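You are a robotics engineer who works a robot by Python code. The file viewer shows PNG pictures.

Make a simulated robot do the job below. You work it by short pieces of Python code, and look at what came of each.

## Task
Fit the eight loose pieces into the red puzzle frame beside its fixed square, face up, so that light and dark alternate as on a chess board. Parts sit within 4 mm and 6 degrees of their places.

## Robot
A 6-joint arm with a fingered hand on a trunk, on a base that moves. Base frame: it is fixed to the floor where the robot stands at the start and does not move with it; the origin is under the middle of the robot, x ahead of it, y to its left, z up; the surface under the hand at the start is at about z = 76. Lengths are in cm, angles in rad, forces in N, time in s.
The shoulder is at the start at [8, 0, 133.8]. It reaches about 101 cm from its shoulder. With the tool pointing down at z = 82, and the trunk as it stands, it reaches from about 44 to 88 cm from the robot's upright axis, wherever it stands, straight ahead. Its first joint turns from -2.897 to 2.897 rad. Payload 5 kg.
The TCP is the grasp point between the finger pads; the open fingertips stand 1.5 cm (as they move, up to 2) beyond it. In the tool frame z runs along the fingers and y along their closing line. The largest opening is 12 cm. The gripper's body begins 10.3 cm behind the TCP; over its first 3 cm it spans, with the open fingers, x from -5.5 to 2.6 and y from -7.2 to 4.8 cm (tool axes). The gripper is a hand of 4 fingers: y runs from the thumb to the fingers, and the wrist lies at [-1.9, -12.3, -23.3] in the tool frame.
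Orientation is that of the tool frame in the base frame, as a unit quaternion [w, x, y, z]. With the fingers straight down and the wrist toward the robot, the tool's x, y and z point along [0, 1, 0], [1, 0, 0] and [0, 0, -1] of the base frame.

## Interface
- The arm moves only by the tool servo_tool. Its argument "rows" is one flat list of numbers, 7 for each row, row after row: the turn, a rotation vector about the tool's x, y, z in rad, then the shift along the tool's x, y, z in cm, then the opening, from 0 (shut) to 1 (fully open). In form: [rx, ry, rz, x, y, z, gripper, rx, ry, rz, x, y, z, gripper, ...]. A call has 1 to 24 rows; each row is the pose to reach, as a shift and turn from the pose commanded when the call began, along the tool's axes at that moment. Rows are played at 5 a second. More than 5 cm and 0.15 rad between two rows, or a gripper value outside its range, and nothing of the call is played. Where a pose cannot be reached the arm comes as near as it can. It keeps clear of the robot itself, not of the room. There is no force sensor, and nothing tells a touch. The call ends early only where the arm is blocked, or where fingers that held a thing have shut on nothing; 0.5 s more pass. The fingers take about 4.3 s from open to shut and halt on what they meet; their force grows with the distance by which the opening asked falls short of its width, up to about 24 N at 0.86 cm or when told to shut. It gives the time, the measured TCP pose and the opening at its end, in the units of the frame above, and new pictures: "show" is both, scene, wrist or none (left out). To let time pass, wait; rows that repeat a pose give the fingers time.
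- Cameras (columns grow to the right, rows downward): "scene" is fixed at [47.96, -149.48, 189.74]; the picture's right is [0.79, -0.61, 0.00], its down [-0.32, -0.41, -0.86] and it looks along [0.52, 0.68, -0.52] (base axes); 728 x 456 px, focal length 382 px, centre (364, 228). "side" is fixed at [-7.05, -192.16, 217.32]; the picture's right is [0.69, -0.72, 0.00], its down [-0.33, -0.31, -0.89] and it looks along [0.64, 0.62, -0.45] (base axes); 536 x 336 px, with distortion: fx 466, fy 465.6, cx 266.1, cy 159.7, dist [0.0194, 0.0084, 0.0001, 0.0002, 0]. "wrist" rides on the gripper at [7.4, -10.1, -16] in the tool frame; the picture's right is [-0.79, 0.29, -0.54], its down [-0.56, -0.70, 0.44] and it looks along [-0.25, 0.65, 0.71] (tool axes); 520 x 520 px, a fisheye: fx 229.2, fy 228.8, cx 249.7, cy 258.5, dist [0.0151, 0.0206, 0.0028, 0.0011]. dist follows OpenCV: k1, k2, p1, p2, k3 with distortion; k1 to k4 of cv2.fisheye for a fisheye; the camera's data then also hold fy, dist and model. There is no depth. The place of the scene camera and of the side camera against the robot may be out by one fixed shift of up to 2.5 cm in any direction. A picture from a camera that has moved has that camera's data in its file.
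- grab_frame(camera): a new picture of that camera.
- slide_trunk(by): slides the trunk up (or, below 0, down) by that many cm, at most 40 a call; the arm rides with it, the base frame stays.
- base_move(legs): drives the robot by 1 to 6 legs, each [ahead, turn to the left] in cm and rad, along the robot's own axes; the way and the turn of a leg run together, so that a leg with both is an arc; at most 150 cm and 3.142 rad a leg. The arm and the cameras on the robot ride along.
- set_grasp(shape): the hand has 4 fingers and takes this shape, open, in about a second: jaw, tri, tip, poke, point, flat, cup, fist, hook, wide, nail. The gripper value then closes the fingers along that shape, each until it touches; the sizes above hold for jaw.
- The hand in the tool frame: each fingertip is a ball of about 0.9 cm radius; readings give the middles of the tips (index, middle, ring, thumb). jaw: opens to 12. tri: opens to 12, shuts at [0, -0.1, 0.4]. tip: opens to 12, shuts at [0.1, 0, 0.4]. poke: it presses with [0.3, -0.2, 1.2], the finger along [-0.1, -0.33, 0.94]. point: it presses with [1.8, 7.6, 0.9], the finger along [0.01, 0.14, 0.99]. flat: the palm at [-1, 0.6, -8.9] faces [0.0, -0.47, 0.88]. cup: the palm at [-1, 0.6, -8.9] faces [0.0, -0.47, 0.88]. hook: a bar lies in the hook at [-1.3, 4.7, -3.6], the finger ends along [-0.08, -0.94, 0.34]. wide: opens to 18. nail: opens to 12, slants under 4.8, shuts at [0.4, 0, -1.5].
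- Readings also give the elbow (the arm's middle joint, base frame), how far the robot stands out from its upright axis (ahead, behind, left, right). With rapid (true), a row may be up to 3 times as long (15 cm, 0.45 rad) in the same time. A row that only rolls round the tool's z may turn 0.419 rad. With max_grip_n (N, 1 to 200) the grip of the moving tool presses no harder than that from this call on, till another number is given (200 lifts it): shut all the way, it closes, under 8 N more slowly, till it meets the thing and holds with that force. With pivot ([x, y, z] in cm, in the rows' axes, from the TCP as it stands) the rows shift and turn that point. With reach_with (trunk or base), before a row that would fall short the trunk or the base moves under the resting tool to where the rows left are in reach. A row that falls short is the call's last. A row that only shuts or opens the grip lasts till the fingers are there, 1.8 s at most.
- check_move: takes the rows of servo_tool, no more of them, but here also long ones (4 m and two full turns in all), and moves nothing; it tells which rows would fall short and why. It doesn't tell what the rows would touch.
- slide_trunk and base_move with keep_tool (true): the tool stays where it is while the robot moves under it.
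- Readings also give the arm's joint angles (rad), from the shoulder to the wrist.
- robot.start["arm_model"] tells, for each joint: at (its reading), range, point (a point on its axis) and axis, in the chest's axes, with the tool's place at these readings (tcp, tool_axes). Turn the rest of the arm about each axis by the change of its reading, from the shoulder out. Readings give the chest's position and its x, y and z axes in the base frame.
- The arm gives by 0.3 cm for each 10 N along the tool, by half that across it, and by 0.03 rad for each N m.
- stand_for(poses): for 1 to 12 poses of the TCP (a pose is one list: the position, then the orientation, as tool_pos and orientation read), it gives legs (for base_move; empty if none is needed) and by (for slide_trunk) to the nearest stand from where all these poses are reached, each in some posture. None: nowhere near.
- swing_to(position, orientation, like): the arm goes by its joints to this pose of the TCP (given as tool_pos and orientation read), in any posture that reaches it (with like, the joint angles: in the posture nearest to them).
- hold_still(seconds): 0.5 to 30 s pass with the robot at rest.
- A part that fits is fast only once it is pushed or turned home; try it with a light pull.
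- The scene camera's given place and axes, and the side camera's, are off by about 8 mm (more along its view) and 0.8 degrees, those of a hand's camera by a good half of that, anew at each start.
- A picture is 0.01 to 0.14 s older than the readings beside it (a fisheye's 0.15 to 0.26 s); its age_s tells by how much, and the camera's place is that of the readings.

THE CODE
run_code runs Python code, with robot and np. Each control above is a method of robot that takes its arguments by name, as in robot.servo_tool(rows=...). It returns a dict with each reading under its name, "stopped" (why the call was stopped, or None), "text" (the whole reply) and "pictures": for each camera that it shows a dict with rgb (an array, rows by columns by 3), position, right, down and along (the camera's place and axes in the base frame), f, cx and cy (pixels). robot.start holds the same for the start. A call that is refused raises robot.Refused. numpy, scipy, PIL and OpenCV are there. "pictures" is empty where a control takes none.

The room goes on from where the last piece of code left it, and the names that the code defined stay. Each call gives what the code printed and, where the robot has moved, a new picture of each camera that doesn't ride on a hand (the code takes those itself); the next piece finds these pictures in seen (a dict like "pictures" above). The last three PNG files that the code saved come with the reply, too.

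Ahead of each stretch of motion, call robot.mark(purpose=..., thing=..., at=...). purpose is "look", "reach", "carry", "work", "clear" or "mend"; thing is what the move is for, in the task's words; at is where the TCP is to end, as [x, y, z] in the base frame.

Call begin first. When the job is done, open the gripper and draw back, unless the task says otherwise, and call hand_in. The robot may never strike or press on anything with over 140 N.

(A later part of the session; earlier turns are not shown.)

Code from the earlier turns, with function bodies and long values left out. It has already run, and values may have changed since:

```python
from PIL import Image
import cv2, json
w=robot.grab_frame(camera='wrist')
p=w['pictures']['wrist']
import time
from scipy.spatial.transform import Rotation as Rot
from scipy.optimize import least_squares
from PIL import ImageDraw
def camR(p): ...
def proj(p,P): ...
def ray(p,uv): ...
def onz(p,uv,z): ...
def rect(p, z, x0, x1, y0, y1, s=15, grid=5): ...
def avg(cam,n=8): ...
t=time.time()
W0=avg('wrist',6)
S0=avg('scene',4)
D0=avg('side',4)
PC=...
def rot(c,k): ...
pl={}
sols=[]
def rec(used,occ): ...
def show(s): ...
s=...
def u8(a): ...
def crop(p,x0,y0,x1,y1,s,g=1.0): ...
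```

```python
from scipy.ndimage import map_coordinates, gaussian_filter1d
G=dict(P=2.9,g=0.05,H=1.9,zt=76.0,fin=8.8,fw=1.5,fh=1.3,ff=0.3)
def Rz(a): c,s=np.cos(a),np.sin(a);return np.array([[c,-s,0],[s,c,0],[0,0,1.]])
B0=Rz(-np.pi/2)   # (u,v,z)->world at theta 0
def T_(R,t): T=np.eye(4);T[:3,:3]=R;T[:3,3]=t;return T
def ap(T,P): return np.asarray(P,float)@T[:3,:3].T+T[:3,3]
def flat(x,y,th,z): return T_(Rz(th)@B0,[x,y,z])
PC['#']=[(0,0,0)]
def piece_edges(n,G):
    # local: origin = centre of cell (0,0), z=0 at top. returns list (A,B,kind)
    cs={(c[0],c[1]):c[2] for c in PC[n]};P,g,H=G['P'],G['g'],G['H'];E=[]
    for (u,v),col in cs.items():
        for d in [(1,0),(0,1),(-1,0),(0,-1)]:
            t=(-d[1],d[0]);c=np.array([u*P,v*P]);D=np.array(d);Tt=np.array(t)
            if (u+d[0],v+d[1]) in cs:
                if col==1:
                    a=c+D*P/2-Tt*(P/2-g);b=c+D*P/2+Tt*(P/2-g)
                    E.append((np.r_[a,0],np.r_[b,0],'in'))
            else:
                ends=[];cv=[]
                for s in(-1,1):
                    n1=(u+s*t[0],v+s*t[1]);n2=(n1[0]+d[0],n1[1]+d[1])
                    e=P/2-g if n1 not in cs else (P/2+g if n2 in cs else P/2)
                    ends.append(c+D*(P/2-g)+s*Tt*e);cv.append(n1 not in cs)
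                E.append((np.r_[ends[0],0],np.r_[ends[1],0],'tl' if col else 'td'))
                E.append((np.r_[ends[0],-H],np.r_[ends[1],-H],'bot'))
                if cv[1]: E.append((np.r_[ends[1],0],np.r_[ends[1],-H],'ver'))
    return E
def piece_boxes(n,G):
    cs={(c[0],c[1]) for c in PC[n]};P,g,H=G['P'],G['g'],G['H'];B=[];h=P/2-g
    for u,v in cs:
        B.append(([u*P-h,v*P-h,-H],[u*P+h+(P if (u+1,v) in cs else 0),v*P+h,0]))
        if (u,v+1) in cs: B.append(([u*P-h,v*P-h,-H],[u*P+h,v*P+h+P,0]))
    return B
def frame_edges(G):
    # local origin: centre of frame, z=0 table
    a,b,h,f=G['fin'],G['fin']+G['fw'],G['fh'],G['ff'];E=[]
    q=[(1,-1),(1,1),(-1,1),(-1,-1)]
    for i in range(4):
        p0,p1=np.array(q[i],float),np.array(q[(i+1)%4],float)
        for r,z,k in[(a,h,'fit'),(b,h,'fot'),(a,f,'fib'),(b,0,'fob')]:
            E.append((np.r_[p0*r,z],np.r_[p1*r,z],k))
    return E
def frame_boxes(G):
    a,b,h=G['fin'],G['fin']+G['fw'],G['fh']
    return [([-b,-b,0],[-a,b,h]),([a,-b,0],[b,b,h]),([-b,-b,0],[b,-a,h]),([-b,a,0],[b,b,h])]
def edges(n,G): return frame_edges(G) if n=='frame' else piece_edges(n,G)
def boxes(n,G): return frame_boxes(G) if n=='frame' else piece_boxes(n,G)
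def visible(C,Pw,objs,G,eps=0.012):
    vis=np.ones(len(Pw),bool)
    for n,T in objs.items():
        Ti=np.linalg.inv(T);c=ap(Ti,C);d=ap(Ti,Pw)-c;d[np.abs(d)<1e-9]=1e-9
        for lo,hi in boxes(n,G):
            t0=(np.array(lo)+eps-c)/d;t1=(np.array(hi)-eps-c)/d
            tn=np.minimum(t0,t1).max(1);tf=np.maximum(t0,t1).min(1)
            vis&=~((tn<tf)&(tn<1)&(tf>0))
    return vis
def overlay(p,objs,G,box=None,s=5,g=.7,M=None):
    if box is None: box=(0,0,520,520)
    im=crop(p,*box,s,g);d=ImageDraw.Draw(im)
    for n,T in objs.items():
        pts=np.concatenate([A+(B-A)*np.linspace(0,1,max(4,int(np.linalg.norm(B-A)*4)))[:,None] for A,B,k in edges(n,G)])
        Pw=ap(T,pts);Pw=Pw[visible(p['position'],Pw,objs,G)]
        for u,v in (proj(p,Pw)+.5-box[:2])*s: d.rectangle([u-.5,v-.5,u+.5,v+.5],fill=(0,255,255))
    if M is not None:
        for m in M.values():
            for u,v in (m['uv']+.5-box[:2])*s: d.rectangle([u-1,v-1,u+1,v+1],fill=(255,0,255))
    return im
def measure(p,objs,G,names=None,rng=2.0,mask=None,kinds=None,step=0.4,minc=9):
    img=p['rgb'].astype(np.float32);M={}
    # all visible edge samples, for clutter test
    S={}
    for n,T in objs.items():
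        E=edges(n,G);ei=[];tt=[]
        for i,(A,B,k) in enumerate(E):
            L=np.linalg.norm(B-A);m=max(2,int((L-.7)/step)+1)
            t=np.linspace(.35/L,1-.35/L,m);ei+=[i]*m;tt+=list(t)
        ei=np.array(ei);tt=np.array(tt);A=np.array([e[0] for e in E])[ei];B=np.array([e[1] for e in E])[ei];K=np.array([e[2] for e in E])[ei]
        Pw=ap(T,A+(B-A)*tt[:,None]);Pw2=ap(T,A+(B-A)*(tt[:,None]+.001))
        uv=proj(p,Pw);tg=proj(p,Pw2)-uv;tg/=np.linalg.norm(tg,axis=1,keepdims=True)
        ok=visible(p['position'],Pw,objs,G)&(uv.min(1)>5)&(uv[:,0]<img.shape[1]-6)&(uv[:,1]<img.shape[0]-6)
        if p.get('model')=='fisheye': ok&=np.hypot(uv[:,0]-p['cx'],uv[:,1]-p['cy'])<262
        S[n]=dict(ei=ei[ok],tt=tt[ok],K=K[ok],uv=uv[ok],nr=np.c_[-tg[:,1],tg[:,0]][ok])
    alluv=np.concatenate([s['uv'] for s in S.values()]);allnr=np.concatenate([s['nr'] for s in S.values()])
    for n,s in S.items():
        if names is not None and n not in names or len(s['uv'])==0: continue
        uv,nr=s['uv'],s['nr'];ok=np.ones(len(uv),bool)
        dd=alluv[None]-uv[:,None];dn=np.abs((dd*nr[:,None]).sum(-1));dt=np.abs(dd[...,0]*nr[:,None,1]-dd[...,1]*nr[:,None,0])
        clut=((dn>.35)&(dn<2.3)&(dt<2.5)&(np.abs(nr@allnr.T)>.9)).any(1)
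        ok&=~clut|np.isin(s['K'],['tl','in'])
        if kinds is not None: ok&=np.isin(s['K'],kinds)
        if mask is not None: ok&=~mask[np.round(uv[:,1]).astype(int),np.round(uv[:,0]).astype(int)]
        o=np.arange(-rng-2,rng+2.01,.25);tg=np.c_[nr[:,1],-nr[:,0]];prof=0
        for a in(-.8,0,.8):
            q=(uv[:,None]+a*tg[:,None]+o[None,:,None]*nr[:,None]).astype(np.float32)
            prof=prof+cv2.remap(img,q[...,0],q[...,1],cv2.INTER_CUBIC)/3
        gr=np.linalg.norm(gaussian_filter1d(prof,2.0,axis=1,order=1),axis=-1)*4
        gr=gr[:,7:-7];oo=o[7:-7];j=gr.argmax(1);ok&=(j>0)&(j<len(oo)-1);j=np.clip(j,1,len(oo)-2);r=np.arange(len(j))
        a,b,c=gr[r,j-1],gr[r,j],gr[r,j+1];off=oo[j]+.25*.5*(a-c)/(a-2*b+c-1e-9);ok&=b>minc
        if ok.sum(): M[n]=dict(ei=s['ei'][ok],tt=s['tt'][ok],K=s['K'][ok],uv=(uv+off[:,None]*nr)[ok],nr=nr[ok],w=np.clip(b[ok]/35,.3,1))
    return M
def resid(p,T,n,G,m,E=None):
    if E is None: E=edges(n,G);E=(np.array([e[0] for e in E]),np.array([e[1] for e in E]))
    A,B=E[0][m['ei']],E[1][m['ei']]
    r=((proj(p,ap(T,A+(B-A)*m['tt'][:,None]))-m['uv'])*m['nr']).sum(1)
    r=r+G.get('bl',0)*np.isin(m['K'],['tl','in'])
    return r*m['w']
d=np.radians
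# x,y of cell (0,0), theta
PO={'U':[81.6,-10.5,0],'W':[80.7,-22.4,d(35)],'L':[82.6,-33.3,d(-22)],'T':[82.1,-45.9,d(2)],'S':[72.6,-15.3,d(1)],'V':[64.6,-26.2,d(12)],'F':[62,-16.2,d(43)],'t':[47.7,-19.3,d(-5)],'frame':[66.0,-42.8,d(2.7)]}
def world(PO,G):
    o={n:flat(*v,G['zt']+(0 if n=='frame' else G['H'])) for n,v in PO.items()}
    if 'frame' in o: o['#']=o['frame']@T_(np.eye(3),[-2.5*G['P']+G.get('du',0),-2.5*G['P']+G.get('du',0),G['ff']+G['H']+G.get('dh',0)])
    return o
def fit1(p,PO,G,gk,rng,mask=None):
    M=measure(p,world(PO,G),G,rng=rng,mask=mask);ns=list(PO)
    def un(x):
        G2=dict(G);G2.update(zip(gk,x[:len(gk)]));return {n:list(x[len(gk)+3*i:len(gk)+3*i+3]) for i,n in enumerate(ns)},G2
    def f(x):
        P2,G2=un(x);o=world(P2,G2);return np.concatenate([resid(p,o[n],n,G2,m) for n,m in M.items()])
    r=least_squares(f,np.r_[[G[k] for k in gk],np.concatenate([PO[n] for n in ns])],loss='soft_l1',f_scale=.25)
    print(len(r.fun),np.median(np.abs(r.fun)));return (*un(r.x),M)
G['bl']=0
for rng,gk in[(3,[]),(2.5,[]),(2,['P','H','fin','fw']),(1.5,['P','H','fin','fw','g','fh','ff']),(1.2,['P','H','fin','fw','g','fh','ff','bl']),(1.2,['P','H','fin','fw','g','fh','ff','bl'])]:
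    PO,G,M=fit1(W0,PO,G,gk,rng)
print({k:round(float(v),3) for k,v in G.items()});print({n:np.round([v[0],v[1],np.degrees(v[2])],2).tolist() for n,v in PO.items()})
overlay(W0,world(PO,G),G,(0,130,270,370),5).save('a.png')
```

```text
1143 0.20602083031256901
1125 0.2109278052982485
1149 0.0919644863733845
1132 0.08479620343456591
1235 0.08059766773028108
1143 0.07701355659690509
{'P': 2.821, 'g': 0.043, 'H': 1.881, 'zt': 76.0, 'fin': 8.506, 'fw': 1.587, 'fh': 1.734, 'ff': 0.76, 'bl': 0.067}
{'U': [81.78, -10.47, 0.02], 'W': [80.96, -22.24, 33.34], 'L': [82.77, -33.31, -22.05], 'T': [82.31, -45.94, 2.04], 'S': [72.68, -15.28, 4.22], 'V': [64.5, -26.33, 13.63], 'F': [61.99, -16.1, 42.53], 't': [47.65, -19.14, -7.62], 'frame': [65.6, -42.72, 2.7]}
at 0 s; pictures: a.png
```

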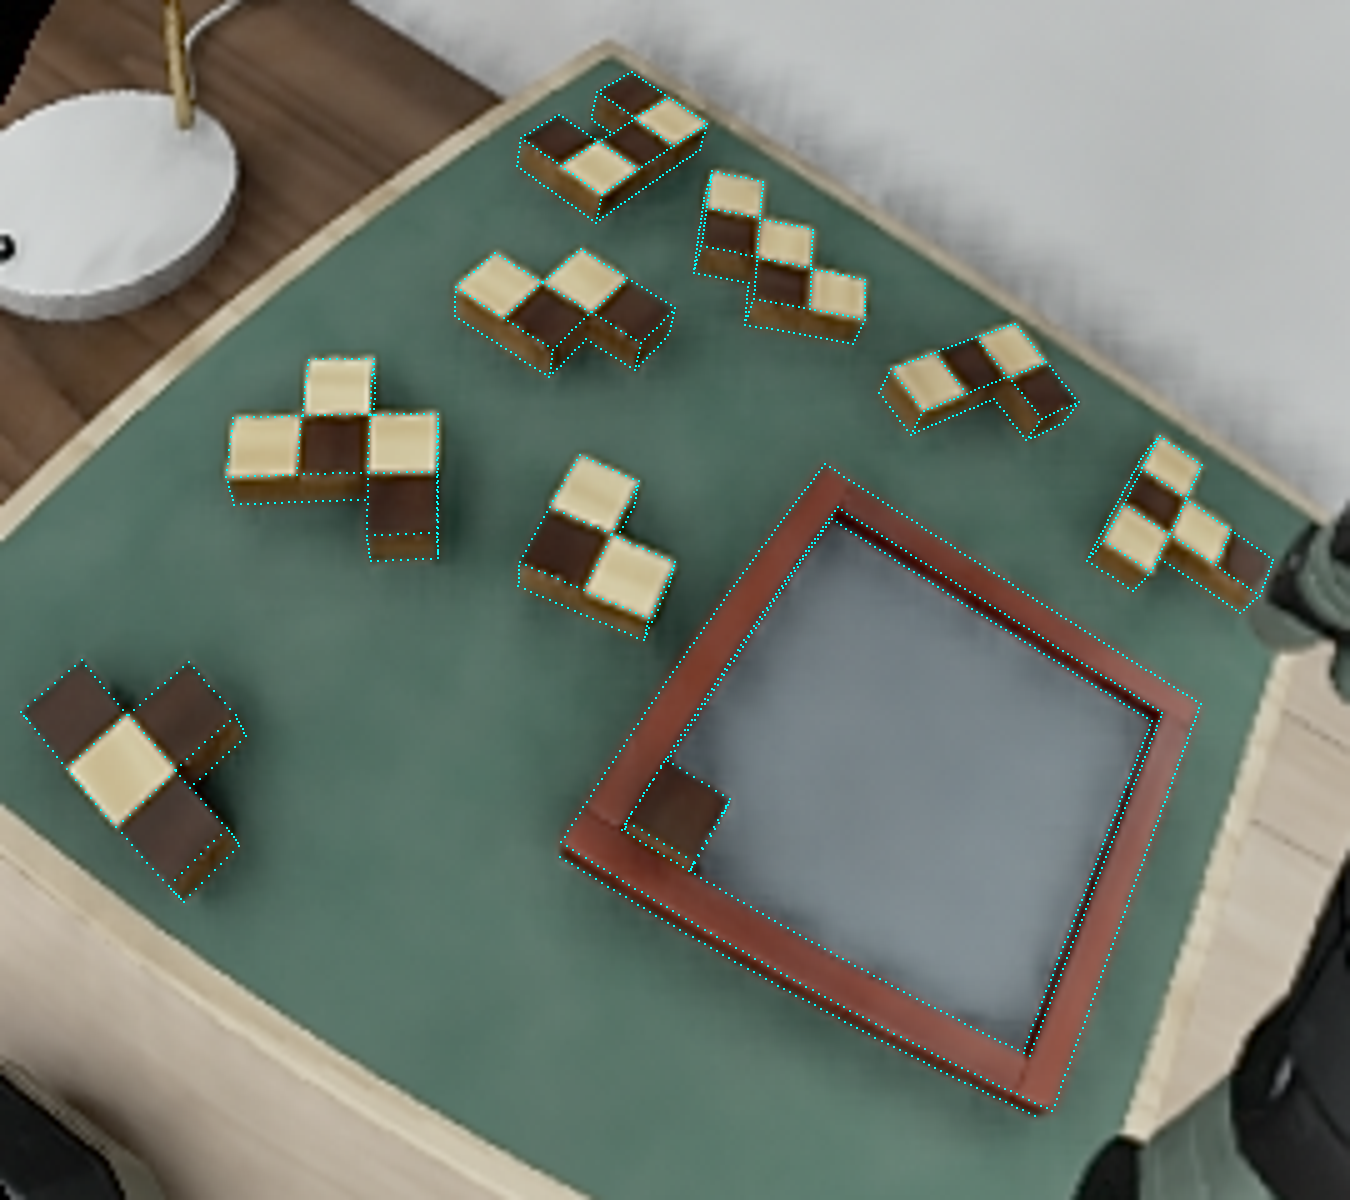

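```python
AM=robot.start['arm_model'];JI=[0,1,3,4,5,6]
q0=np.array(AM['at'])[JI];JR=np.array(AM['range'])[JI];JP=np.array(AM['point'])[JI];JA=np.array(AM['axis'])[JI];JA/=np.linalg.norm(JA,axis=1,keepdims=True)
TT0=T_(Rot.from_matrix(np.array(AM['tool_axes']).T).as_matrix(),AM['tcp'])
def rod(a,t):
    K=np.array([[0,-a[2],a[1]],[a[2],0,-a[0]],[-a[1],a[0],0]]);return np.eye(3)+np.sin(t)*K+(1-np.cos(t))*K@K
def fk(q,all=False):
    T=np.eye(4);pts=[];ax=[]
    for i in range(6):
        pts.append(ap(T,JP[i]));ax.append(T[:3,:3]@JA[i]);R=rod(JA[i],q[i]-q0[i]);T=T@T_(R,JP[i]-R@JP[i])
    return (T@TT0,np.array(pts),np.array(ax)) if all else T@TT0
np.set_printoptions(precision=3,suppress=True,linewidth=160)
Tz,pz,az=fk(np.zeros(6),True);print(Tz,pz,az,sep='\n')
rect(S0,0,-50,110,-110,50,7,10).save('a.png')
rect(S0,28,-50,110,-110,50,7,10).save('b.png')
rect(W0,28,-50,110,-110,50,7,10).save('c.png')
```

```text
[[  -0.       0.799   -0.602    3.796]
 [   1.       0.      -0.       1.952]
 [  -0.      -0.602   -0.799 -100.688]
 [   0.       0.       0.       1.   ]]
[[  7.99    0.03   10.51 ]
 [  7.997   0.023   0.01 ]
 [ 11.872   0.018 -40.697]
 [  7.998   0.019 -51.57 ]
 [  7.998   0.008 -74.683]
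 [  7.997   0.008 -81.681]]
[[ 0. -0. -1.]
 [ 0. -1.  0.]
 [ 0. -1.  0.]
 [ 0. -0. -1.]
 [ 0. -1.  0.]
 [ 0. -0. -1.]]
at 0 s; pictures: a.png, b.png, c.png
```

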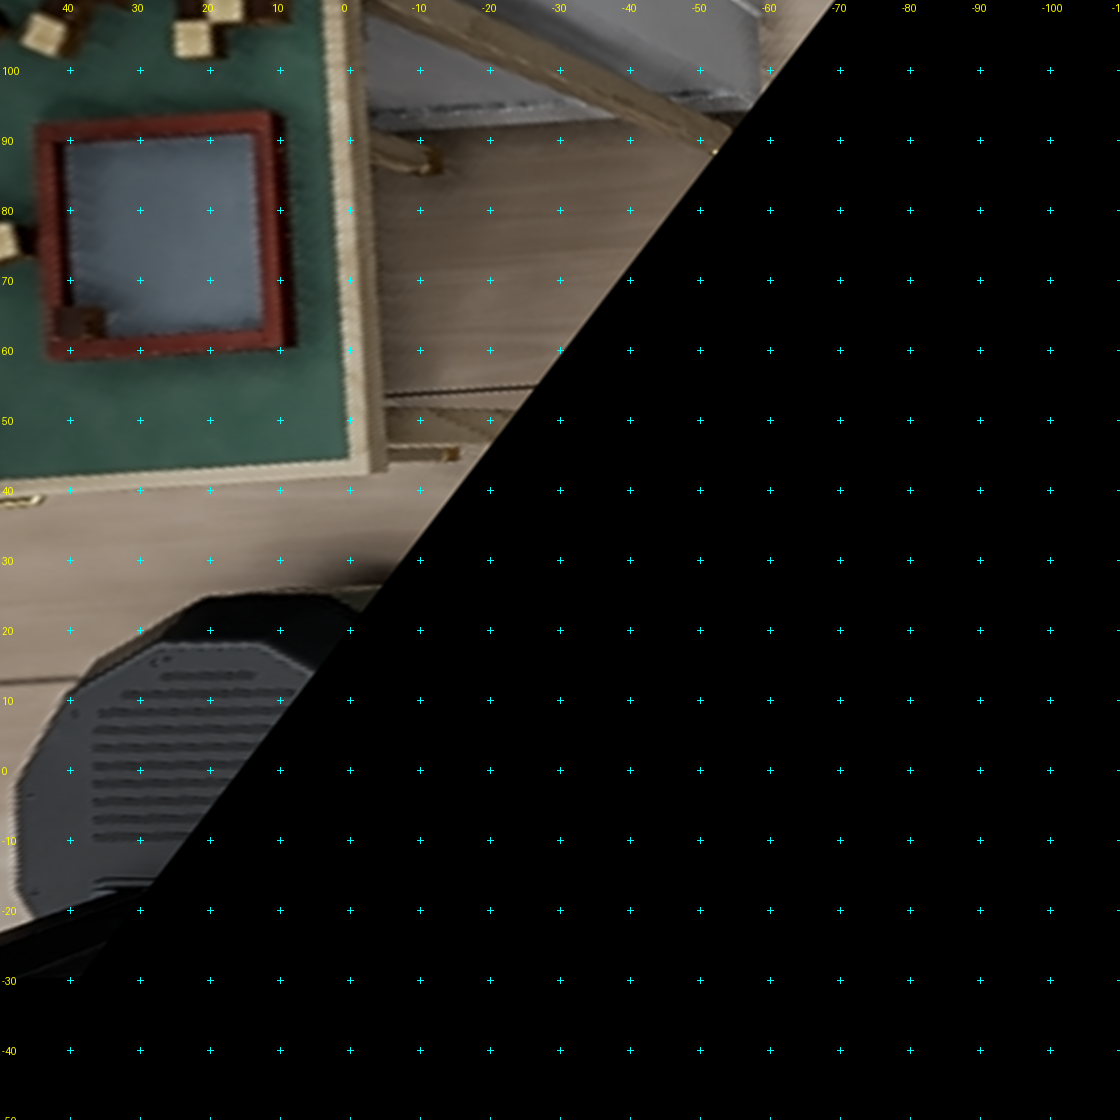

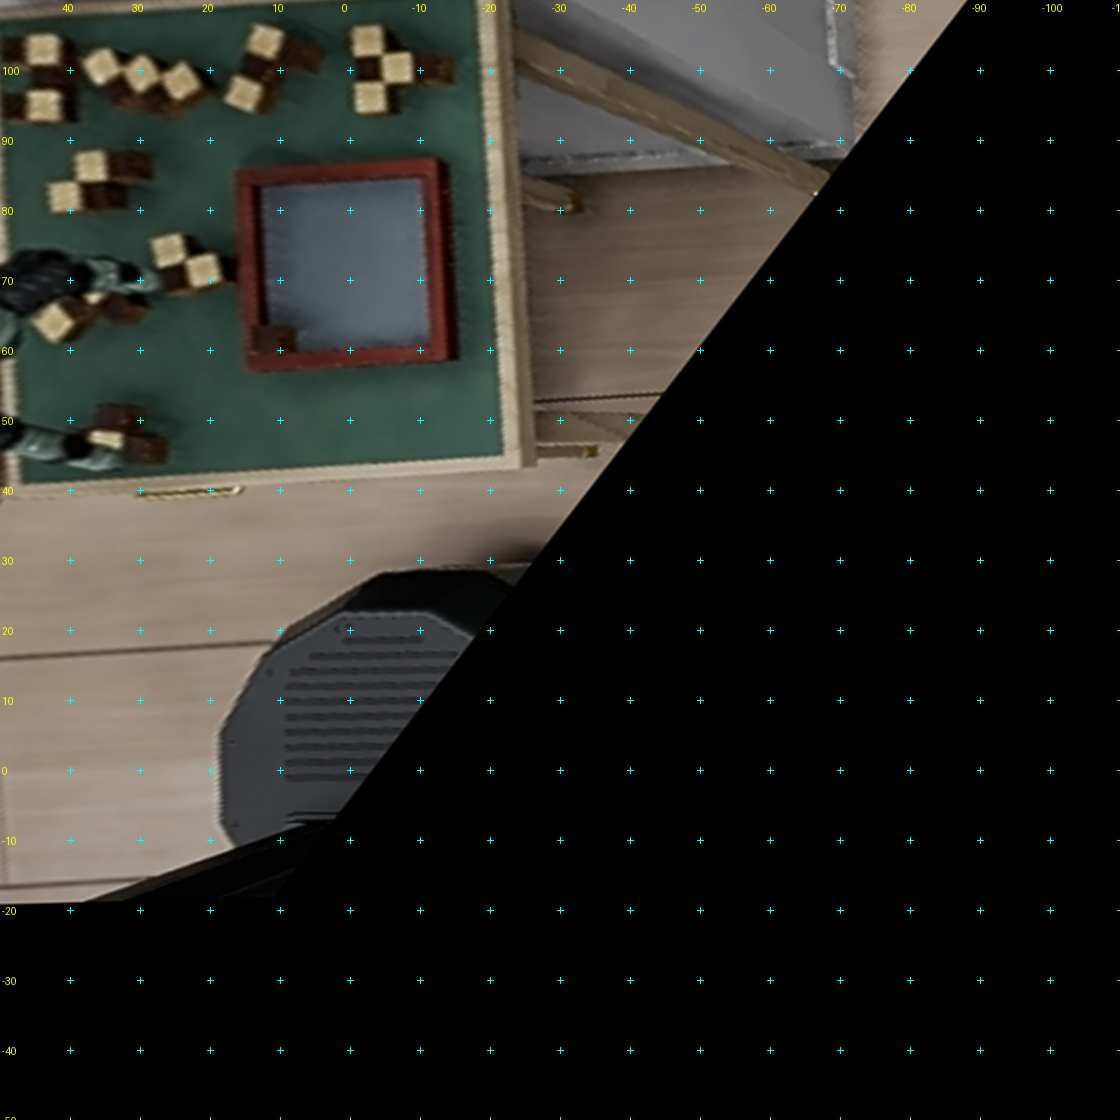

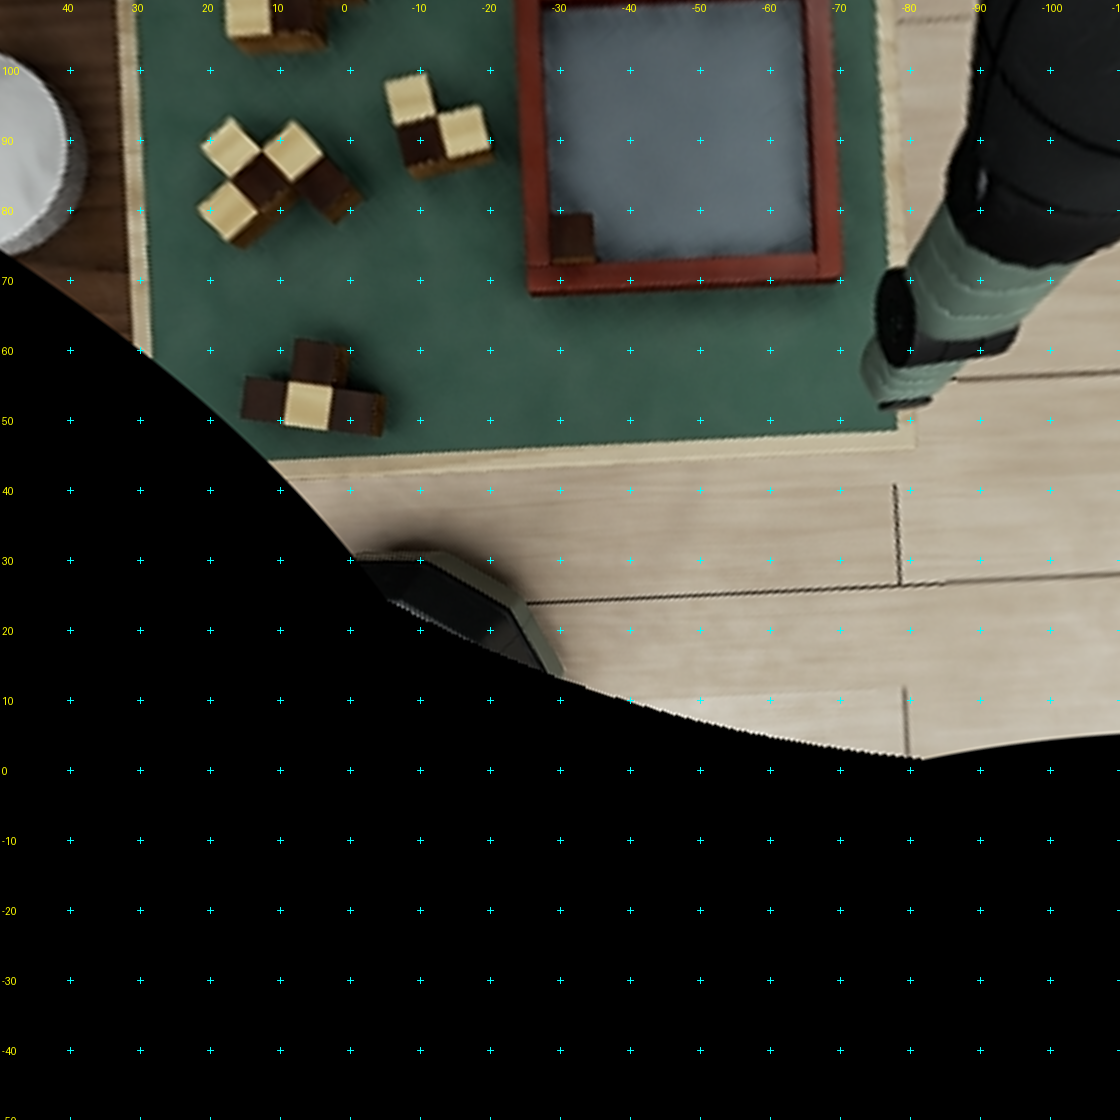

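```python
SH=pz[1];UA=pz[2]-pz[1];FA=pz[4]-pz[2];WT=np.linalg.inv(Tz)@np.r_[pz[4],1];RZ0=Tz[:3,:3]
la,lb=np.hypot(UA[0],UA[2]),np.hypot(FA[0],FA[2]);aa=np.arctan2(UA[0],-UA[2]);ab=np.arctan2(FA[0],-FA[2])
def Ry(a): c,s=np.cos(a),np.sin(a);return np.array([[c,0,s],[0,1,0],[-s,0,c]])
def Rx(a): c,s=np.cos(a),np.sin(a);return np.array([[1,0,0],[0,c,-s],[0,s,c]])
def ik(Tw,C):
    T=np.linalg.inv(C)@Tw;w=(T@WT)[:3]-SH
    q1=-np.arctan2(w[1],w[0]);r=np.hypot(w[0],w[1]);D=np.linalg.norm(w)
    c=(D*D-la*la-lb*lb)/(2*la*lb)
    if c>1: return None
    e=np.arccos(c);al=np.arctan2(r,-w[2])-np.arctan2(lb*np.sin(e),la+lb*np.cos(e))
    q2=al-aa;q3=e+aa-ab
    R=(Rz(-q1)@Ry(-q2-q3)).T@T[:3,:3]@RZ0.T   # = Rz(-q4)Ry(-q5)Rz(-q6)
    b=np.arccos(np.clip(R[2,2],-1,1));a=np.arctan2(R[1,2],R[0,2]);g=np.arctan2(R[2,1],-R[2,0])
    return np.array([q1,q2,q3,-a,-b,-g])
def pose(r):
    w,x,y,z=r['orientation'];return T_(Rot.from_quat([x,y,z,w]).as_matrix(),r['tool_pos'])
def chest(r): return T_(Rot.from_matrix(np.array(r['chest axes']).T).as_matrix(),r['chest position'])
print(ik(pose(robot.start),chest(robot.start)))
SOL=sols[0]
# grasp: (u,v) in cells of pinch centre, direction of tool y in piece's (u,v) as deg from +u, lean deg, width in cells
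GR={'L':(0,1.08,180,10,1),'S':(.5,.08,0,0,2),'U':(1,1,180,12,1),'V':(.5,.15,0,0,2),'T':(1,1,180,12,3),'W':(.92,.5,90,0,2),'t':(0,.15,180,0,3),'F':(.08,.5,90,0,2)}
def grasp(n,dep=.45,pc=(0.1,0,0.4)):
    u,v,a,lean,wd=GR[n];y=np.array([np.cos(d(a)),np.sin(d(a)),0]);z=np.array([0,0,-1.])
    R=np.c_[np.cross(y,z),y,z]@Ry(-d(lean))
    return T_(R,np.array([u*G['P'],v*G['P'],-dep])-R@np.array(pc))
def target(n,o,off=(0,0,0)):
    k,du,dv=SOL[n][:3]
    return o['frame']@T_(Rz(k*np.pi/2),np.array([(du-2.5)*G['P'],(dv-2.5)*G['P'],G['ff']+G['H']])+off)
def up(T,h): T=T.copy();T[2,3]+=h;return T
O=world(PO,G);PS={}
for n in GR:
    PS[n+'k']=O[n]@grasp(n);PS[n+'p']=target(n,O)@grasp(n)
for k,T in PS.items(): print(k,T[:3,3],round(np.degrees(np.arctan2(T[1,1],T[0,1]))),'wrist',(T@WT)[:3],'cam',ap(T,[7.4,-10.1,-16]))
def margin(q):
    if q is None: return -1
    m=np.minimum(q-JR[:,0],JR[:,1]-q);m[2]=min(m[2],(q[2]-.21)*.5);return min(m.min(),abs(q[4])*.7)
res=[]
for bx in(0,4,8,10):
  for by in(0,-10,-15,-20,-25,-30,-35):
    for h in(0,-.4,-.8,-1.2):
      for z in(118,122,126,130,133.8,138):
        C=T_(Rz(h),[bx,by,z]);ms={k:min(margin(ik(up(T,hh),C)) for hh in(0,6)) for k,T in PS.items()}
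        k=min(ms,key=ms.get);res.append((round(ms[k],3),bx,by,h,z,k))
res.sort(reverse=True)
for r in res[:12]:print(r)
print([r for r in res if r[4]==133.8][:8])
print([r for r in res if r[3]==-1.2][:4]);print([r for r in res if r[3]==-.8][:4])
```

```text
[ 0.962  0.748  1.513  0.534 -1.818 -0.709]
Lk [ 85.623 -34.461  77.842] 68 wrist [ 79.036 -45.052 101.126] cam [ 72.502 -40.043  92.314]
Lp [ 61.456 -49.976  78.602] -87 wrist [ 63.004 -37.6   101.886] cam [ 71.035 -39.413  93.074]
Sk [ 72.907 -16.681  77.831] -86 wrist [ 70.061  -4.569 101.131] cam [79.543 -6.063 93.831]
Sp [ 61.385 -45.743  78.591] 93 wrist [ 63.909 -57.926 101.891] cam [ 54.469 -56.18   94.591]
Uk [ 84.614 -13.29   77.843] 90 wrist [ 81.679 -25.58  101.038] cam [ 74.053 -23.395  91.954]
Up [ 69.485 -35.477  78.603] -87 wrist [ 71.843 -23.063 101.798] cam [ 79.563 -24.89   92.714]
Vk [ 65.142 -27.624  77.831] -76 wrist [ 60.355 -16.139 101.131] cam [ 69.954 -16.065  93.831]
Vp [ 60.79  -37.299  78.591] 93 wrist [ 63.313 -49.482 101.891] cam [ 53.873 -47.736  94.591]
Tk [ 85.242 -48.657  77.843] 92 wrist [ 82.741 -61.043 101.038] cam [ 75.043 -59.126  91.954]
Tp [ 63.982 -38.56   78.603] -87 wrist [ 66.34  -26.146 101.798] cam [ 74.06  -27.974  92.714]
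Wk [ 83.618 -23.719  77.831] 33 wrist [ 74.422 -32.1   101.131] cam [ 71.113 -23.088  93.831]
Wp [ 67.154 -48.295  78.591] 93 wrist [ 69.677 -60.479 101.891] cam [ 60.238 -58.732  94.591]
tk [ 48.168 -19.212  77.831] 82 wrist [ 48.467 -31.651 101.131] cam [ 39.493 -28.241  93.831]
tp [ 72.326 -46.639  78.591] -87 wrist [ 69.803 -34.455 101.891] cam [ 79.242 -36.202  94.591]
Fk [ 63.25  -15.385  77.831] 43 wrist [ 55.51  -25.127 101.131] cam [ 50.805 -16.76   93.831]
Fp [ 71.189 -41.371  78.591] 3 wrist [ 59.006 -43.894 101.891] cam [ 60.752 -34.454  94.591]
(np.float64(-0.253), 10, -35, -0.4, 130, 'Tp')
(np.float64(-0.321), 10, -35, -0.4, 126, 'Tp')
(np.float64(-0.322), 10, -35, -0.8, 126, 'Tp')
(np.float64(-0.346), 10, -35, 0, 126, 'Sp')
(np.float64(-0.355), 8, -35, -0.8, 122, 'Tp')
(np.float64(-0.357), 8, -35, -0.4, 122, 'Tp')
(np.float64(-0.37), 10, -30, -0.8, 122, 'Sp')
(np.float64(-0.38), 8, -35, 0, 122, 'Sp')
(np.float64(-0.381), 10, -35, -0.4, 122, 'Tp')
(np.float64(-0.383), 10, -35, -0.8, 122, 'Tp')
(np.float64(-0.409), 10, -35, 0, 122, 'Sp')
(np.float64(-0.409), 8, -35, -0.8, 118, 'Tp')
[(-1, 10, 0, 0, 133.8, 'Lk'), (-1, 10, 0, -0.4, 133.8, 'Lk'), (-1, 10, 0, -0.8, 133.8, 'Lk'), (-1, 10, 0, -1.2, 133.8, 'Lk'), (-1, 10, -10, 0, 133.8, 'Lk'), (-1, 10, -10, -0.4, 133.8, 'Lk'), (-1, 10, -10, -0.8, 133.8, 'Lk'), (-1, 10, -10, -1.2, 133.8, 'Lk')]
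[(np.float64(-0.412), 10, -35, -1.2, 118, 'Tp'), (-1, 10, 0, -1.2, 138, 'Lk'), (-1, 10, 0, -1.2, 133.8, 'Lk'), (-1, 10, 0, -1.2, 130, 'Lk')]
[(np.float64(-0.322), 10, -35, -0.8, 126, 'Tp'), (np.float64(-0.355), 8, -35, -0.8, 122, 'Tp'), (np.float64(-0.37), 10, -30, -0.8, 122, 'Sp'), (np.float64(-0.383), 10, -35, -0.8, 122, 'Tp')]
at 0 s; pictures: none, as the robot has not moved
```

```python
print(JR)
C=T_(Rz(-.4),[8,-30,130])
for k,T in PS.items():
    q=ik(T,C);print(k,q,margin(q), None if q is None else np.abs(C@fk(q)-T).max(), ik(up(T,6),C))
```

```text
[[-2.862  2.862]
 [-1.152  2.164]
 [ 0.035  2.566]
 [-2.862  2.862]
 [-2.007  2.007]
 [-3.002  3.002]]
Lk [-0.214  0.751  0.881  0.612 -1.363 -1.476] 0.3355621246537871 0.01031827988349221 [-0.214  0.758  1.044  0.599 -1.503 -1.379]
Lp [-0.306  0.283  1.694 -0.72  -1.938  1.089] 0.06892892655280125 0.008006168536525138 [-0.306  0.337  1.802 -0.77  -2.057  0.969]
Sk [-0.881  0.643  1.082 -0.633 -1.937  1.809] 0.0704521997662213 0.005829929802022349 [-0.881  0.664  1.219 -0.678 -2.063  1.703]
Sp [ 0.073  0.445  1.444  0.665 -2.134 -1.796] -0.1268397944461892 0.009263098764328959 [ 0.073  0.488  1.556  0.737 -2.252 -1.673]
Uk [-0.513  0.837  0.712  0.641 -1.319 -1.619] 0.25109275463825476 0.01532371298895896 [-0.513  0.826  0.909  0.621 -1.47  -1.508]
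Up [-0.576  0.519  1.319 -0.695 -2.025  1.374] -0.018360939891168382 0.007136760939289388 [-0.576  0.555  1.436 -0.753 -2.141  1.257]
Vk [-0.76   0.283  1.671 -0.697 -1.947  1.426] 0.06058480928436927 0.006892776408875534 [-0.76   0.334  1.782 -0.747 -2.068  1.308]
Vp [-0.071  0.35   1.594  0.701 -2.091 -1.633] -0.08420974338056153 0.008826163899392725 [-0.071  0.399  1.703  0.77  -2.209 -1.506]
Tk None -1 None None
Tp [-0.535  0.368  1.563 -0.729 -2.072  1.272] -0.06449456388425867 0.0073685922890334155 [-0.535  0.416  1.673 -0.797 -2.185  1.144]
Wk [-0.417  0.564  1.222  0.348 -1.239 -0.586] 0.5059728456059049 0.010628357295132673 [-0.417  0.593  1.348  0.334 -1.386 -0.532]
Wp [ 0.067  0.617  1.15   0.625 -2.033 -1.875] -0.025985784550101254 0.009103349433502217 [ 0.067  0.645  1.277  0.68  -2.157 -1.766]
tk [-0.444 -0.068  2.111  0.662 -1.843 -1.144] 0.1640179204470933 0.010753161489247987 [-0.444  0.001  2.231  0.706 -1.99  -1.017]
tp [-0.375  0.443  1.447 -0.661 -1.782  1.319] 0.2252603712182928 0.007970835276992716 [-0.375  0.486  1.559 -0.688 -1.903  1.219]
Fk [-0.596  0.116  1.899  0.32  -1.45  -0.492] 0.5575641218980472 0.010679521979326978 [-0.596  0.177  2.012  0.318 -1.614 -0.438]
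Fp [-0.157  0.216  1.79   0.176 -1.384 -0.267] 0.6234657147928473 0.0071481276688700746 [-0.157  0.274  1.898  0.173 -1.547 -0.238]
at 0 s; pictures: none, as the robot has not moved
```

```python
def psi(T): return np.degrees(np.arctan2(T[1,1],T[0,1]))
def zint(T,b,m=.1,hs=(0,4)):
    zs=[z for z in np.arange(116,156.1,1) if all(margin(ik(up(T,h),T_(Rz(b[2]),[b[0],b[1],z])))>m for h in hs)]
    return (int(zs[0]),int(zs[-1])) if zs else None
GR0=dict(GR)
opts={'L':[(0,1.08,180,l,1) for l in(0,10,20)]+[(0,1.08,0,l,1) for l in(0,-10,-20)],
'S':[(.5,.08,0,0,2),(.5,.08,180,0,2),(1,.5,90,0,2)],
'U':[(1,1,180,l,1) for l in(5,12,20)],
'V':[(.5,.15,0,0,2),(.5,.15,180,0,2)],
'T':[(1,1,180,l,3) for l in(0,12,20)]+[(1,1,0,l,3) for l in(-8,-15)]+[(.9,1,90,0,1)],
'W':[(.92,.5,90,0,2),(.5,.92,0,0,2)],'t':[(0,.15,180,0,3),(0,.15,0,0,3)],'F':[(.08,.5,90,0,2),(0,0,0,0,3)]}
for n in opts:
    for g in opts[n]:
        GR[n]=g;A=O[n]@grasp(n);B=target(n,O)@grasp(n)
        print(n,g,round(psi(A)),round(psi(B)),*[(zint(A,b),zint(B,b)) for b in[(13,-33,0),(12,-33,-.5),(10,-40,0)]])
GR=dict(GR0)
```

```text
L (0, 1.08, 180, 0, 1) 68 -87 ((116, 140), (132, 156)) ((116, 138), (134, 156)) ((116, 137), (136, 156))
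L (0, 1.08, 180, 10, 1) 68 -87 ((116, 146), (137, 156)) ((116, 144), (139, 156)) ((116, 143), (141, 156))
L (0, 1.08, 180, 20, 1) 68 -87 ((116, 150), (142, 156)) ((116, 149), (144, 156)) ((116, 148), (145, 156))
L (0, 1.08, 0, 0, 1) -112 93 ((131, 131), (148, 155)) (None, (147, 155)) (None, (146, 156))
L (0, 1.08, 0, -10, 1) -112 93 ((131, 137), (149, 151)) ((129, 132), (148, 151)) ((127, 128), (147, 151))
L (0, 1.08, 0, -20, 1) -112 93 ((127, 141), None) ((126, 137), None) ((126, 133), None)
S (0.5, 0.08, 0, 0, 2) -86 93 ((141, 149), (148, 156)) ((139, 145), (146, 156)) ((137, 141), (145, 156))
S (0.5, 0.08, 180, 0, 2) 94 -87 ((129, 151), (135, 156)) ((125, 148), (137, 156)) ((123, 146), (139, 156))
S (1, 0.5, 90, 0, 2) 4 -177 ((116, 156), None) ((116, 156), None) ((116, 156), None)
U (1, 1, 180, 5, 1) 90 -87 ((116, 139), (141, 156)) ((116, 135), (141, 155)) ((116, 131), (142, 153))
U (1, 1, 180, 12, 1) 90 -87 ((116, 143), (144, 155)) ((116, 140), (144, 152)) ((116, 137), (144, 150))
U (1, 1, 180, 20, 1) 90 -87 ((116, 147), (146, 151)) ((116, 144), (145, 148)) ((116, 141), (144, 146))
V (0.5, 0.15, 0, 0, 2) -76 93 ((139, 156), (146, 156)) ((140, 156), (143, 156)) ((140, 156), (141, 156))
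V (0.5, 0.15, 180, 0, 2) 104 -87 ((142, 156), (141, 156)) ((139, 155), (142, 156)) ((137, 154), (144, 156))
T (1, 1, 180, 0, 3) 92 -87 (None, (139, 156)) ((118, 118), (141, 156)) ((117, 118), (142, 156))
T (1, 1, 180, 12, 3) 92 -87 ((122, 132), (145, 156)) ((120, 131), (146, 156)) ((118, 131), (146, 156))
T (1, 1, 180, 20, 3) 92 -87 ((120, 137), (147, 156)) ((117, 136), (148, 155)) ((116, 137), (148, 153))
T (1, 1, 0, -8, 3) -88 93 ((117, 146), (147, 155)) ((117, 144), (144, 154)) ((118, 142), (143, 154))
T (1, 1, 0, -15, 3) -88 93 ((116, 149), (147, 151)) ((116, 147), (145, 150)) ((116, 145), (144, 150))
T (0.9, 1, 90, 0, 1) 2 -177 ((116, 151), None) ((116, 150), None) ((116, 150), None)
W (0.92, 0.5, 90, 0, 2) 33 93 ((116, 153), (144, 151)) ((116, 151), (143, 151)) ((116, 149), (142, 151))
W (0.5, 0.92, 0, 0, 2) -57 3 ((120, 148), (120, 156)) ((118, 143), (119, 156)) ((117, 140), (119, 156))
t (0, 0.15, 180, 0, 3) 82 -87 ((132, 156), (131, 156)) ((129, 156), (132, 156)) ((128, 156), (133, 155))
t (0, 0.15, 0, 0, 3) -98 93 ((156, 156), (140, 146)) ((156, 156), (138, 146)) ((155, 156), (137, 146))
F (0.08, 0.5, 90, 0, 2) 43 3 ((120, 156), (118, 156)) ((118, 156), (117, 156)) ((117, 156), (117, 156))
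F (0, 0, 0, 0, 3) -47 -87 ((133, 156), (135, 156)) ((134, 156), (137, 156)) ((134, 156), (138, 156))
at 0 s; pictures: none, as the robot has not moved
```

```python
def pq(T):
    x,y,z,w=Rot.from_matrix(T[:3,:3]).as_quat();return [float(v) for v in(*T[:3,3],w,x,y,z)]
try:
    r=robot.stand_for(poses=[pq(PS[k]) for k in['Lk','Lp','Sk','Sp','Uk','Up','Tk','Tp','Wp','tk','tp','Vk']]);print(r['text'])
except Exception as e: print(e)
robot.mark(purpose='reach',thing='L-shaped loose piece',at=[85.6,-34.5,77.9])
r=robot.set_grasp(shape='tip');print(r['text'])
W1=avg('wrist',4);S1=avg('scene',4);D1=avg('side',4)
print(robot.grab_frame(camera='wrist')['text'])
crop(W1,180,160,420,420,5,.7).save('a.png');crop(S1,70,270,230,370,8,.7).save('b.png');crop(D1,40,200,160,290,10,.7).save('c.png')
```

```text
legs: None
by: None
clock: 0.9
tool_pos: [54.07, -46.65, 101.95]
orientation: [-0.001, 0.707, 0.707, 0.0]
finger_gap: 11.59
shape: tip
fingertips: [[-0.03, 6.39, 0.47], [-1.2, -0.42, -4.93], [-3.27, -0.74, -6.34], [-0.06, -7.01, 0.24]]
joint angles: [0.963, 0.75, 0.0, 1.511, 0.534, -1.817, -0.712]
elbow: [25.07, -25.19, 106.47]
trunk travel left (down, up): [-61.7, 22.3]
robot x, y, heading: [-0.05, -0.17, 0.005]
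stands out: [61.7, 29.6, 33.8, 54.2]
chest position: [-0.03, -0.09, 133.81]
chest axes: [[1.0, 0.0, 0.0], [0.0, 1.0, 0.0002], [0.0, -0.0002, 1.0]]
taken
at 1 s; pictures: scene, side, a.png, b.png, c.png
```

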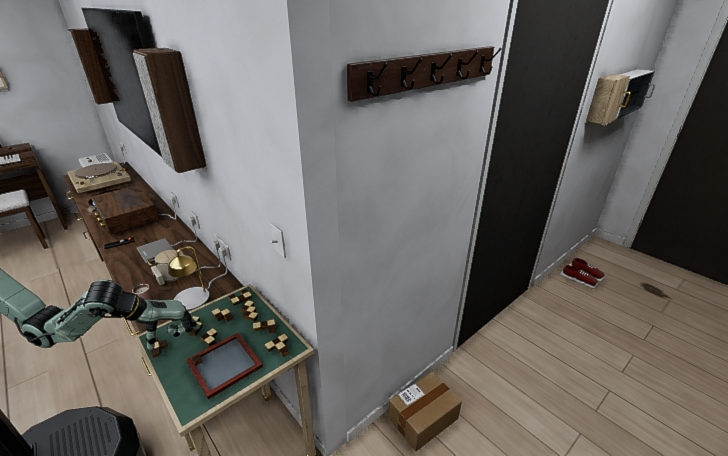

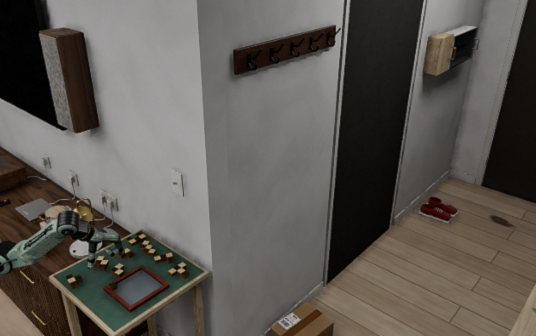

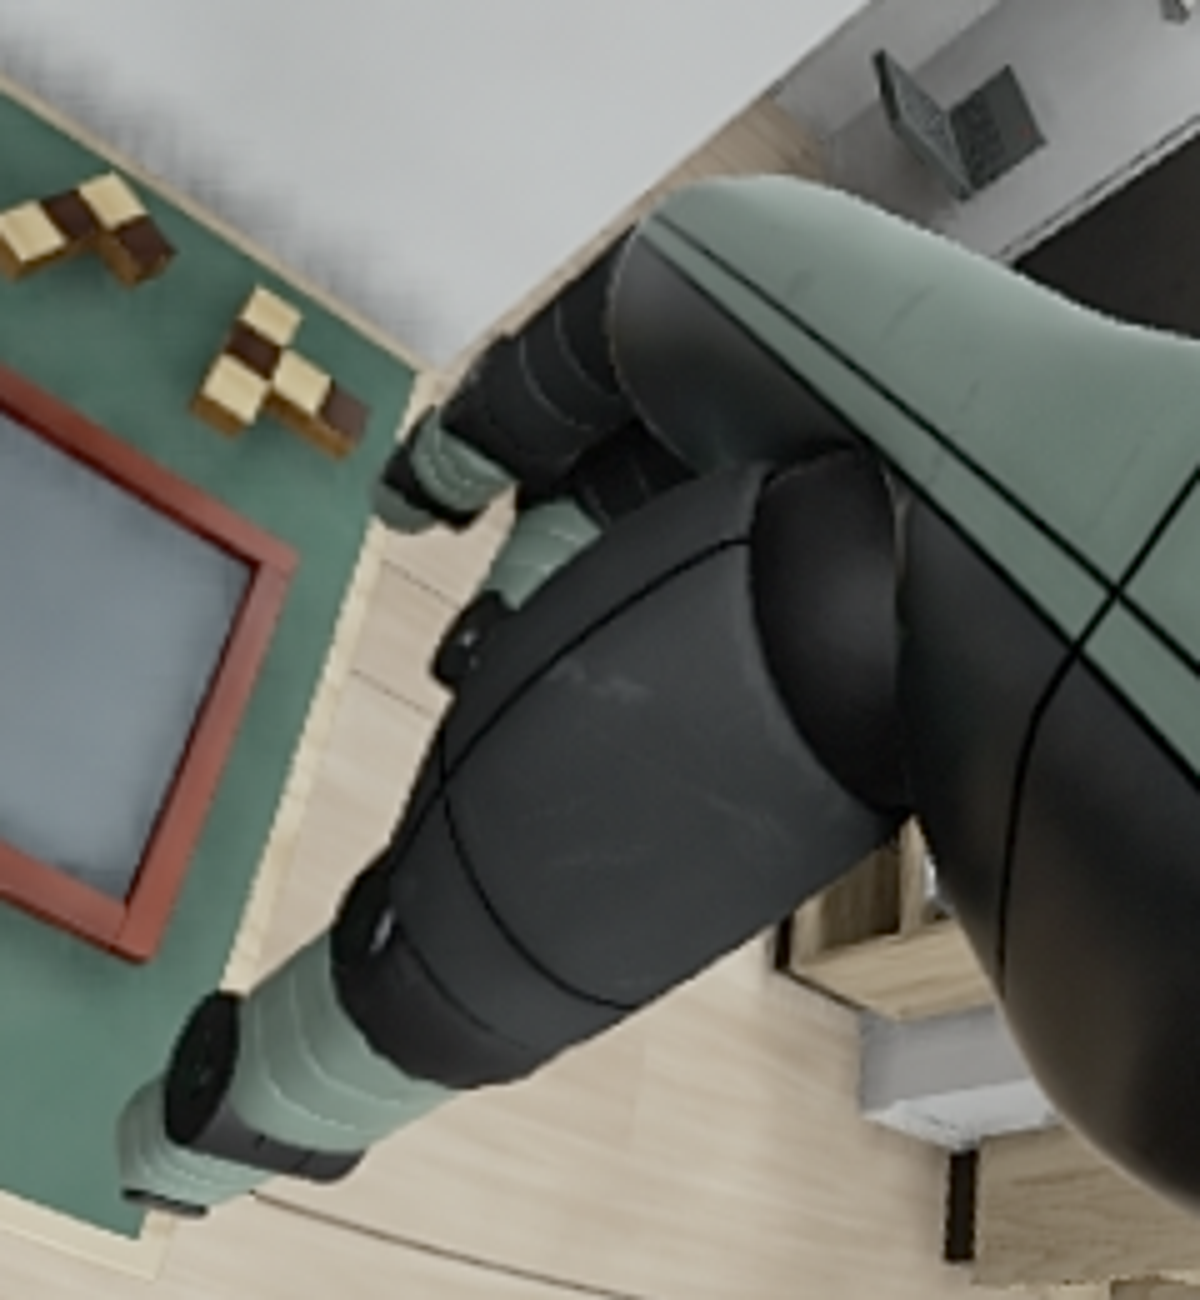

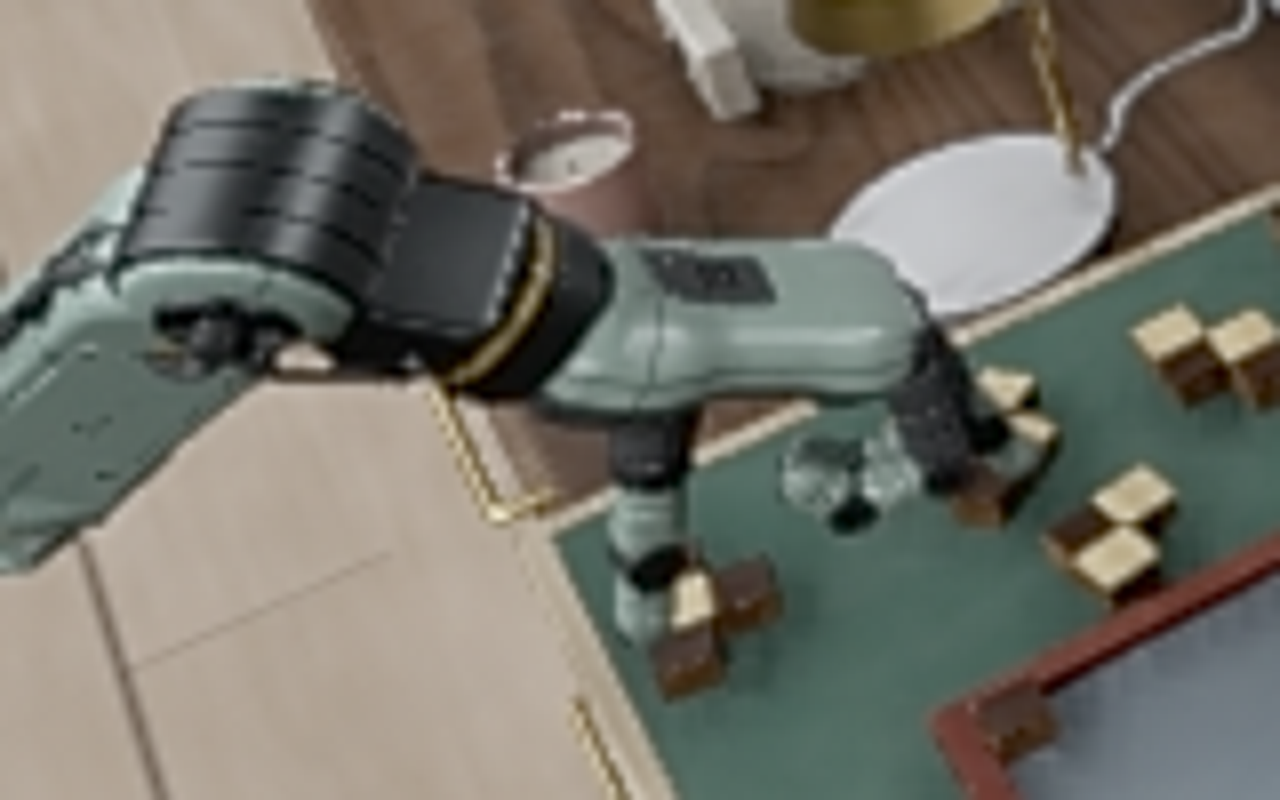

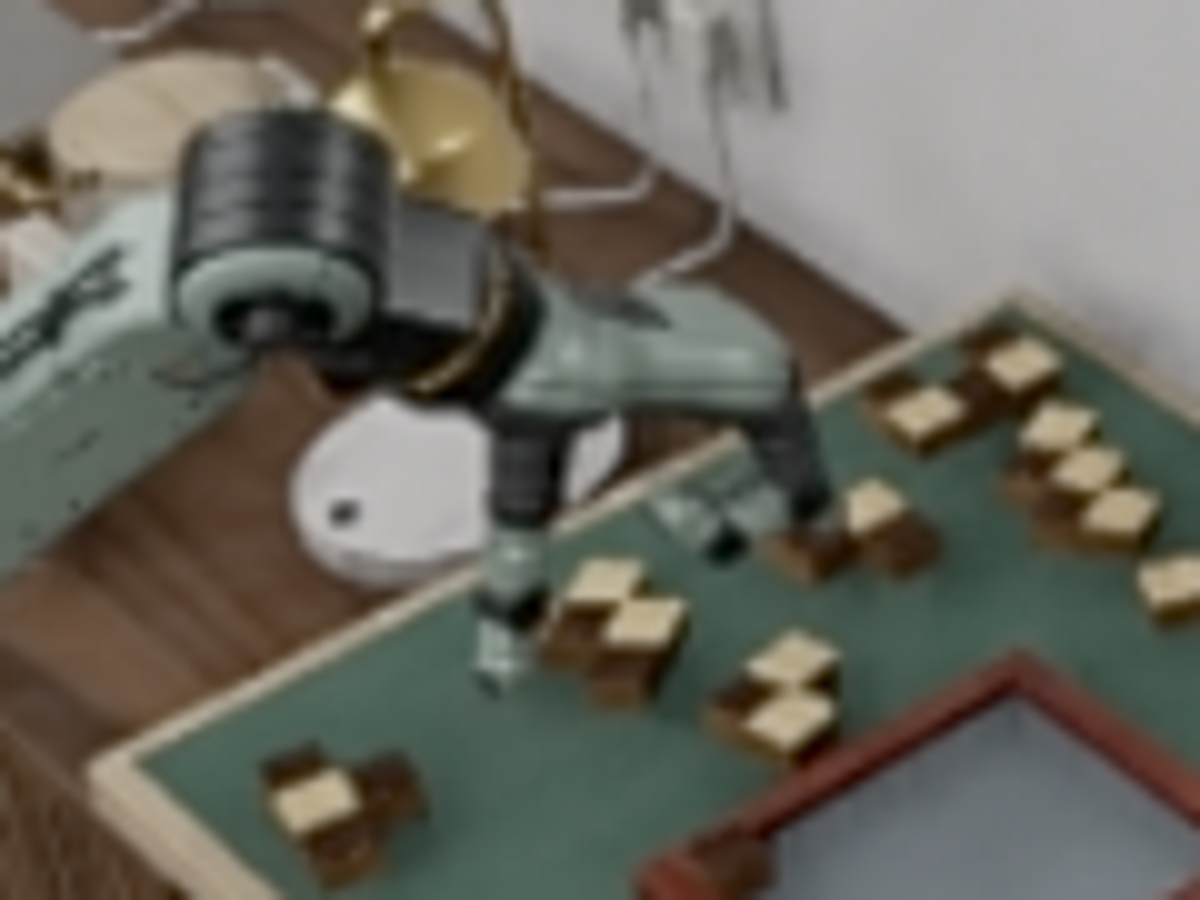

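```python
for ks in(['Tk'],['Lk','Lp'],['Sp','Vp','Wp'],['Sp','Up','Lk'],['Sk','Sp'],['Uk','Wp'],['Tk','Uk']):
    rr=robot.stand_for(poses=[pq(PS[k]) for k in ks]);x=y=h=0
    for a,t in rr['legs'] or []:
        if abs(t)<1e-6: x+=a*np.cos(h);y+=a*np.sin(h)
        else: x+=a/t*(np.sin(h+t)-np.sin(h));y-=a/t*(np.cos(h+t)-np.cos(h));h+=t
    print(ks,rr['legs'],rr['by'],np.array([x,y,h]))
from scipy.spatial.transform import Slerp
LAST=r;CMD=pose(r);GRIP=1.0
def lerp(A,B,t):
    rv=Rot.from_matrix(B[:3,:3]@A[:3,:3].T).as_rotvec()
    return T_(Rot.from_rotvec(rv*t).as_matrix()@A[:3,:3],A[:3,3]*(1-t)+B[:3,3]*t)
def dist(A,B): return np.linalg.norm(A[:3,3]-B[:3,3]),np.linalg.norm(Rot.from_matrix(B[:3,:3]@A[:3,:3].T).as_rotvec())
def line(A,B,ds=3.5,da=.14):
    a,b=dist(A,B);n=max(1,int(np.ceil(max(a/ds,b/da)-1e-6)));return [lerp(A,B,(i+1)/n) for i in range(n)]
def mkrows(Ts,gs):
    rows=[];Ci=np.linalg.inv(CMD)
    for T,g in zip(Ts,gs):
        D=Ci@T;rows+=[*Rot.from_matrix(D[:3,:3]).as_rotvec(),*D[:3,3],g]
    return [float(v) for v in rows]
def status(r):
    T=pose(r);print('t',r['clock'],'stopped',r['stopped'],'pos',T[:3,3],'psi %.2f'%psi(T),'meas-cmd',T[:3,3]-CMD[:3,3],np.degrees(Rot.from_matrix(T[:3,:3]@CMD[:3,:3].T).as_rotvec()),'\n gap',r['finger_gap'],'tips',r['fingertips'][0],r['fingertips'][3],'q',r['joint angles'],'chest',r['chest position'],r['robot x, y, heading'])
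def play(Ts,g=None,**kw):
    global CMD,GRIP,LAST
    if g is None: g=GRIP
    gs=list(g) if hasattr(g,'__len__') else [g]*len(Ts)
    for i in range(0,len(Ts),24):
        r=robot.servo_tool(rows=mkrows(Ts[i:i+24],gs[i:i+24]),**kw);LAST=r
        CMD=Ts[i:i+24][-1].copy();GRIP=gs[i:i+24][-1]
        if r['stopped']:
            print(r['text']);CMD=pose(r);raise RuntimeError('stopped')
    status(r);return r
rect(W1,0,-50,110,-130,30,7,10).save('a.png')
```

```text
['Tk'] [[0.0, -1.293], [54.6, 0.0], [0.0, 1.293]] -20.0 [ 14.973 -52.507   0.   ]
['Lk', 'Lp'] [[0.0, -0.983], [27.04, 0.0], [0.0, 0.983]] -10.0 [ 14.994 -22.502   0.   ]
['Sp', 'Vp', 'Wp'] [[0.0, -1.293], [54.6, 0.0], [0.0, 1.293]] 0.0 [ 14.973 -52.507   0.   ]
['Sp', 'Up', 'Lk'] [[0.0, -1.19], [40.39, 0.0], [0.0, 1.19]] 10.0 [ 15.011 -37.497   0.   ]
['Sk', 'Sp'] [[0.0, -0.983], [27.04, 0.0], [0.0, 0.983]] 10.0 [ 14.994 -22.502   0.   ]
['Uk', 'Wp'] [[0.0, -1.25], [47.43, 0.0], [0.0, 0.988]] 0.0 [ 14.956 -45.01   -0.262]
['Tk', 'Uk'] [[0.0, -1.25], [47.43, 0.0], [0.0, 1.25]] -20.0 [ 14.956 -45.01    0.   ]
at 1 s; pictures: scene, side, a.png
```

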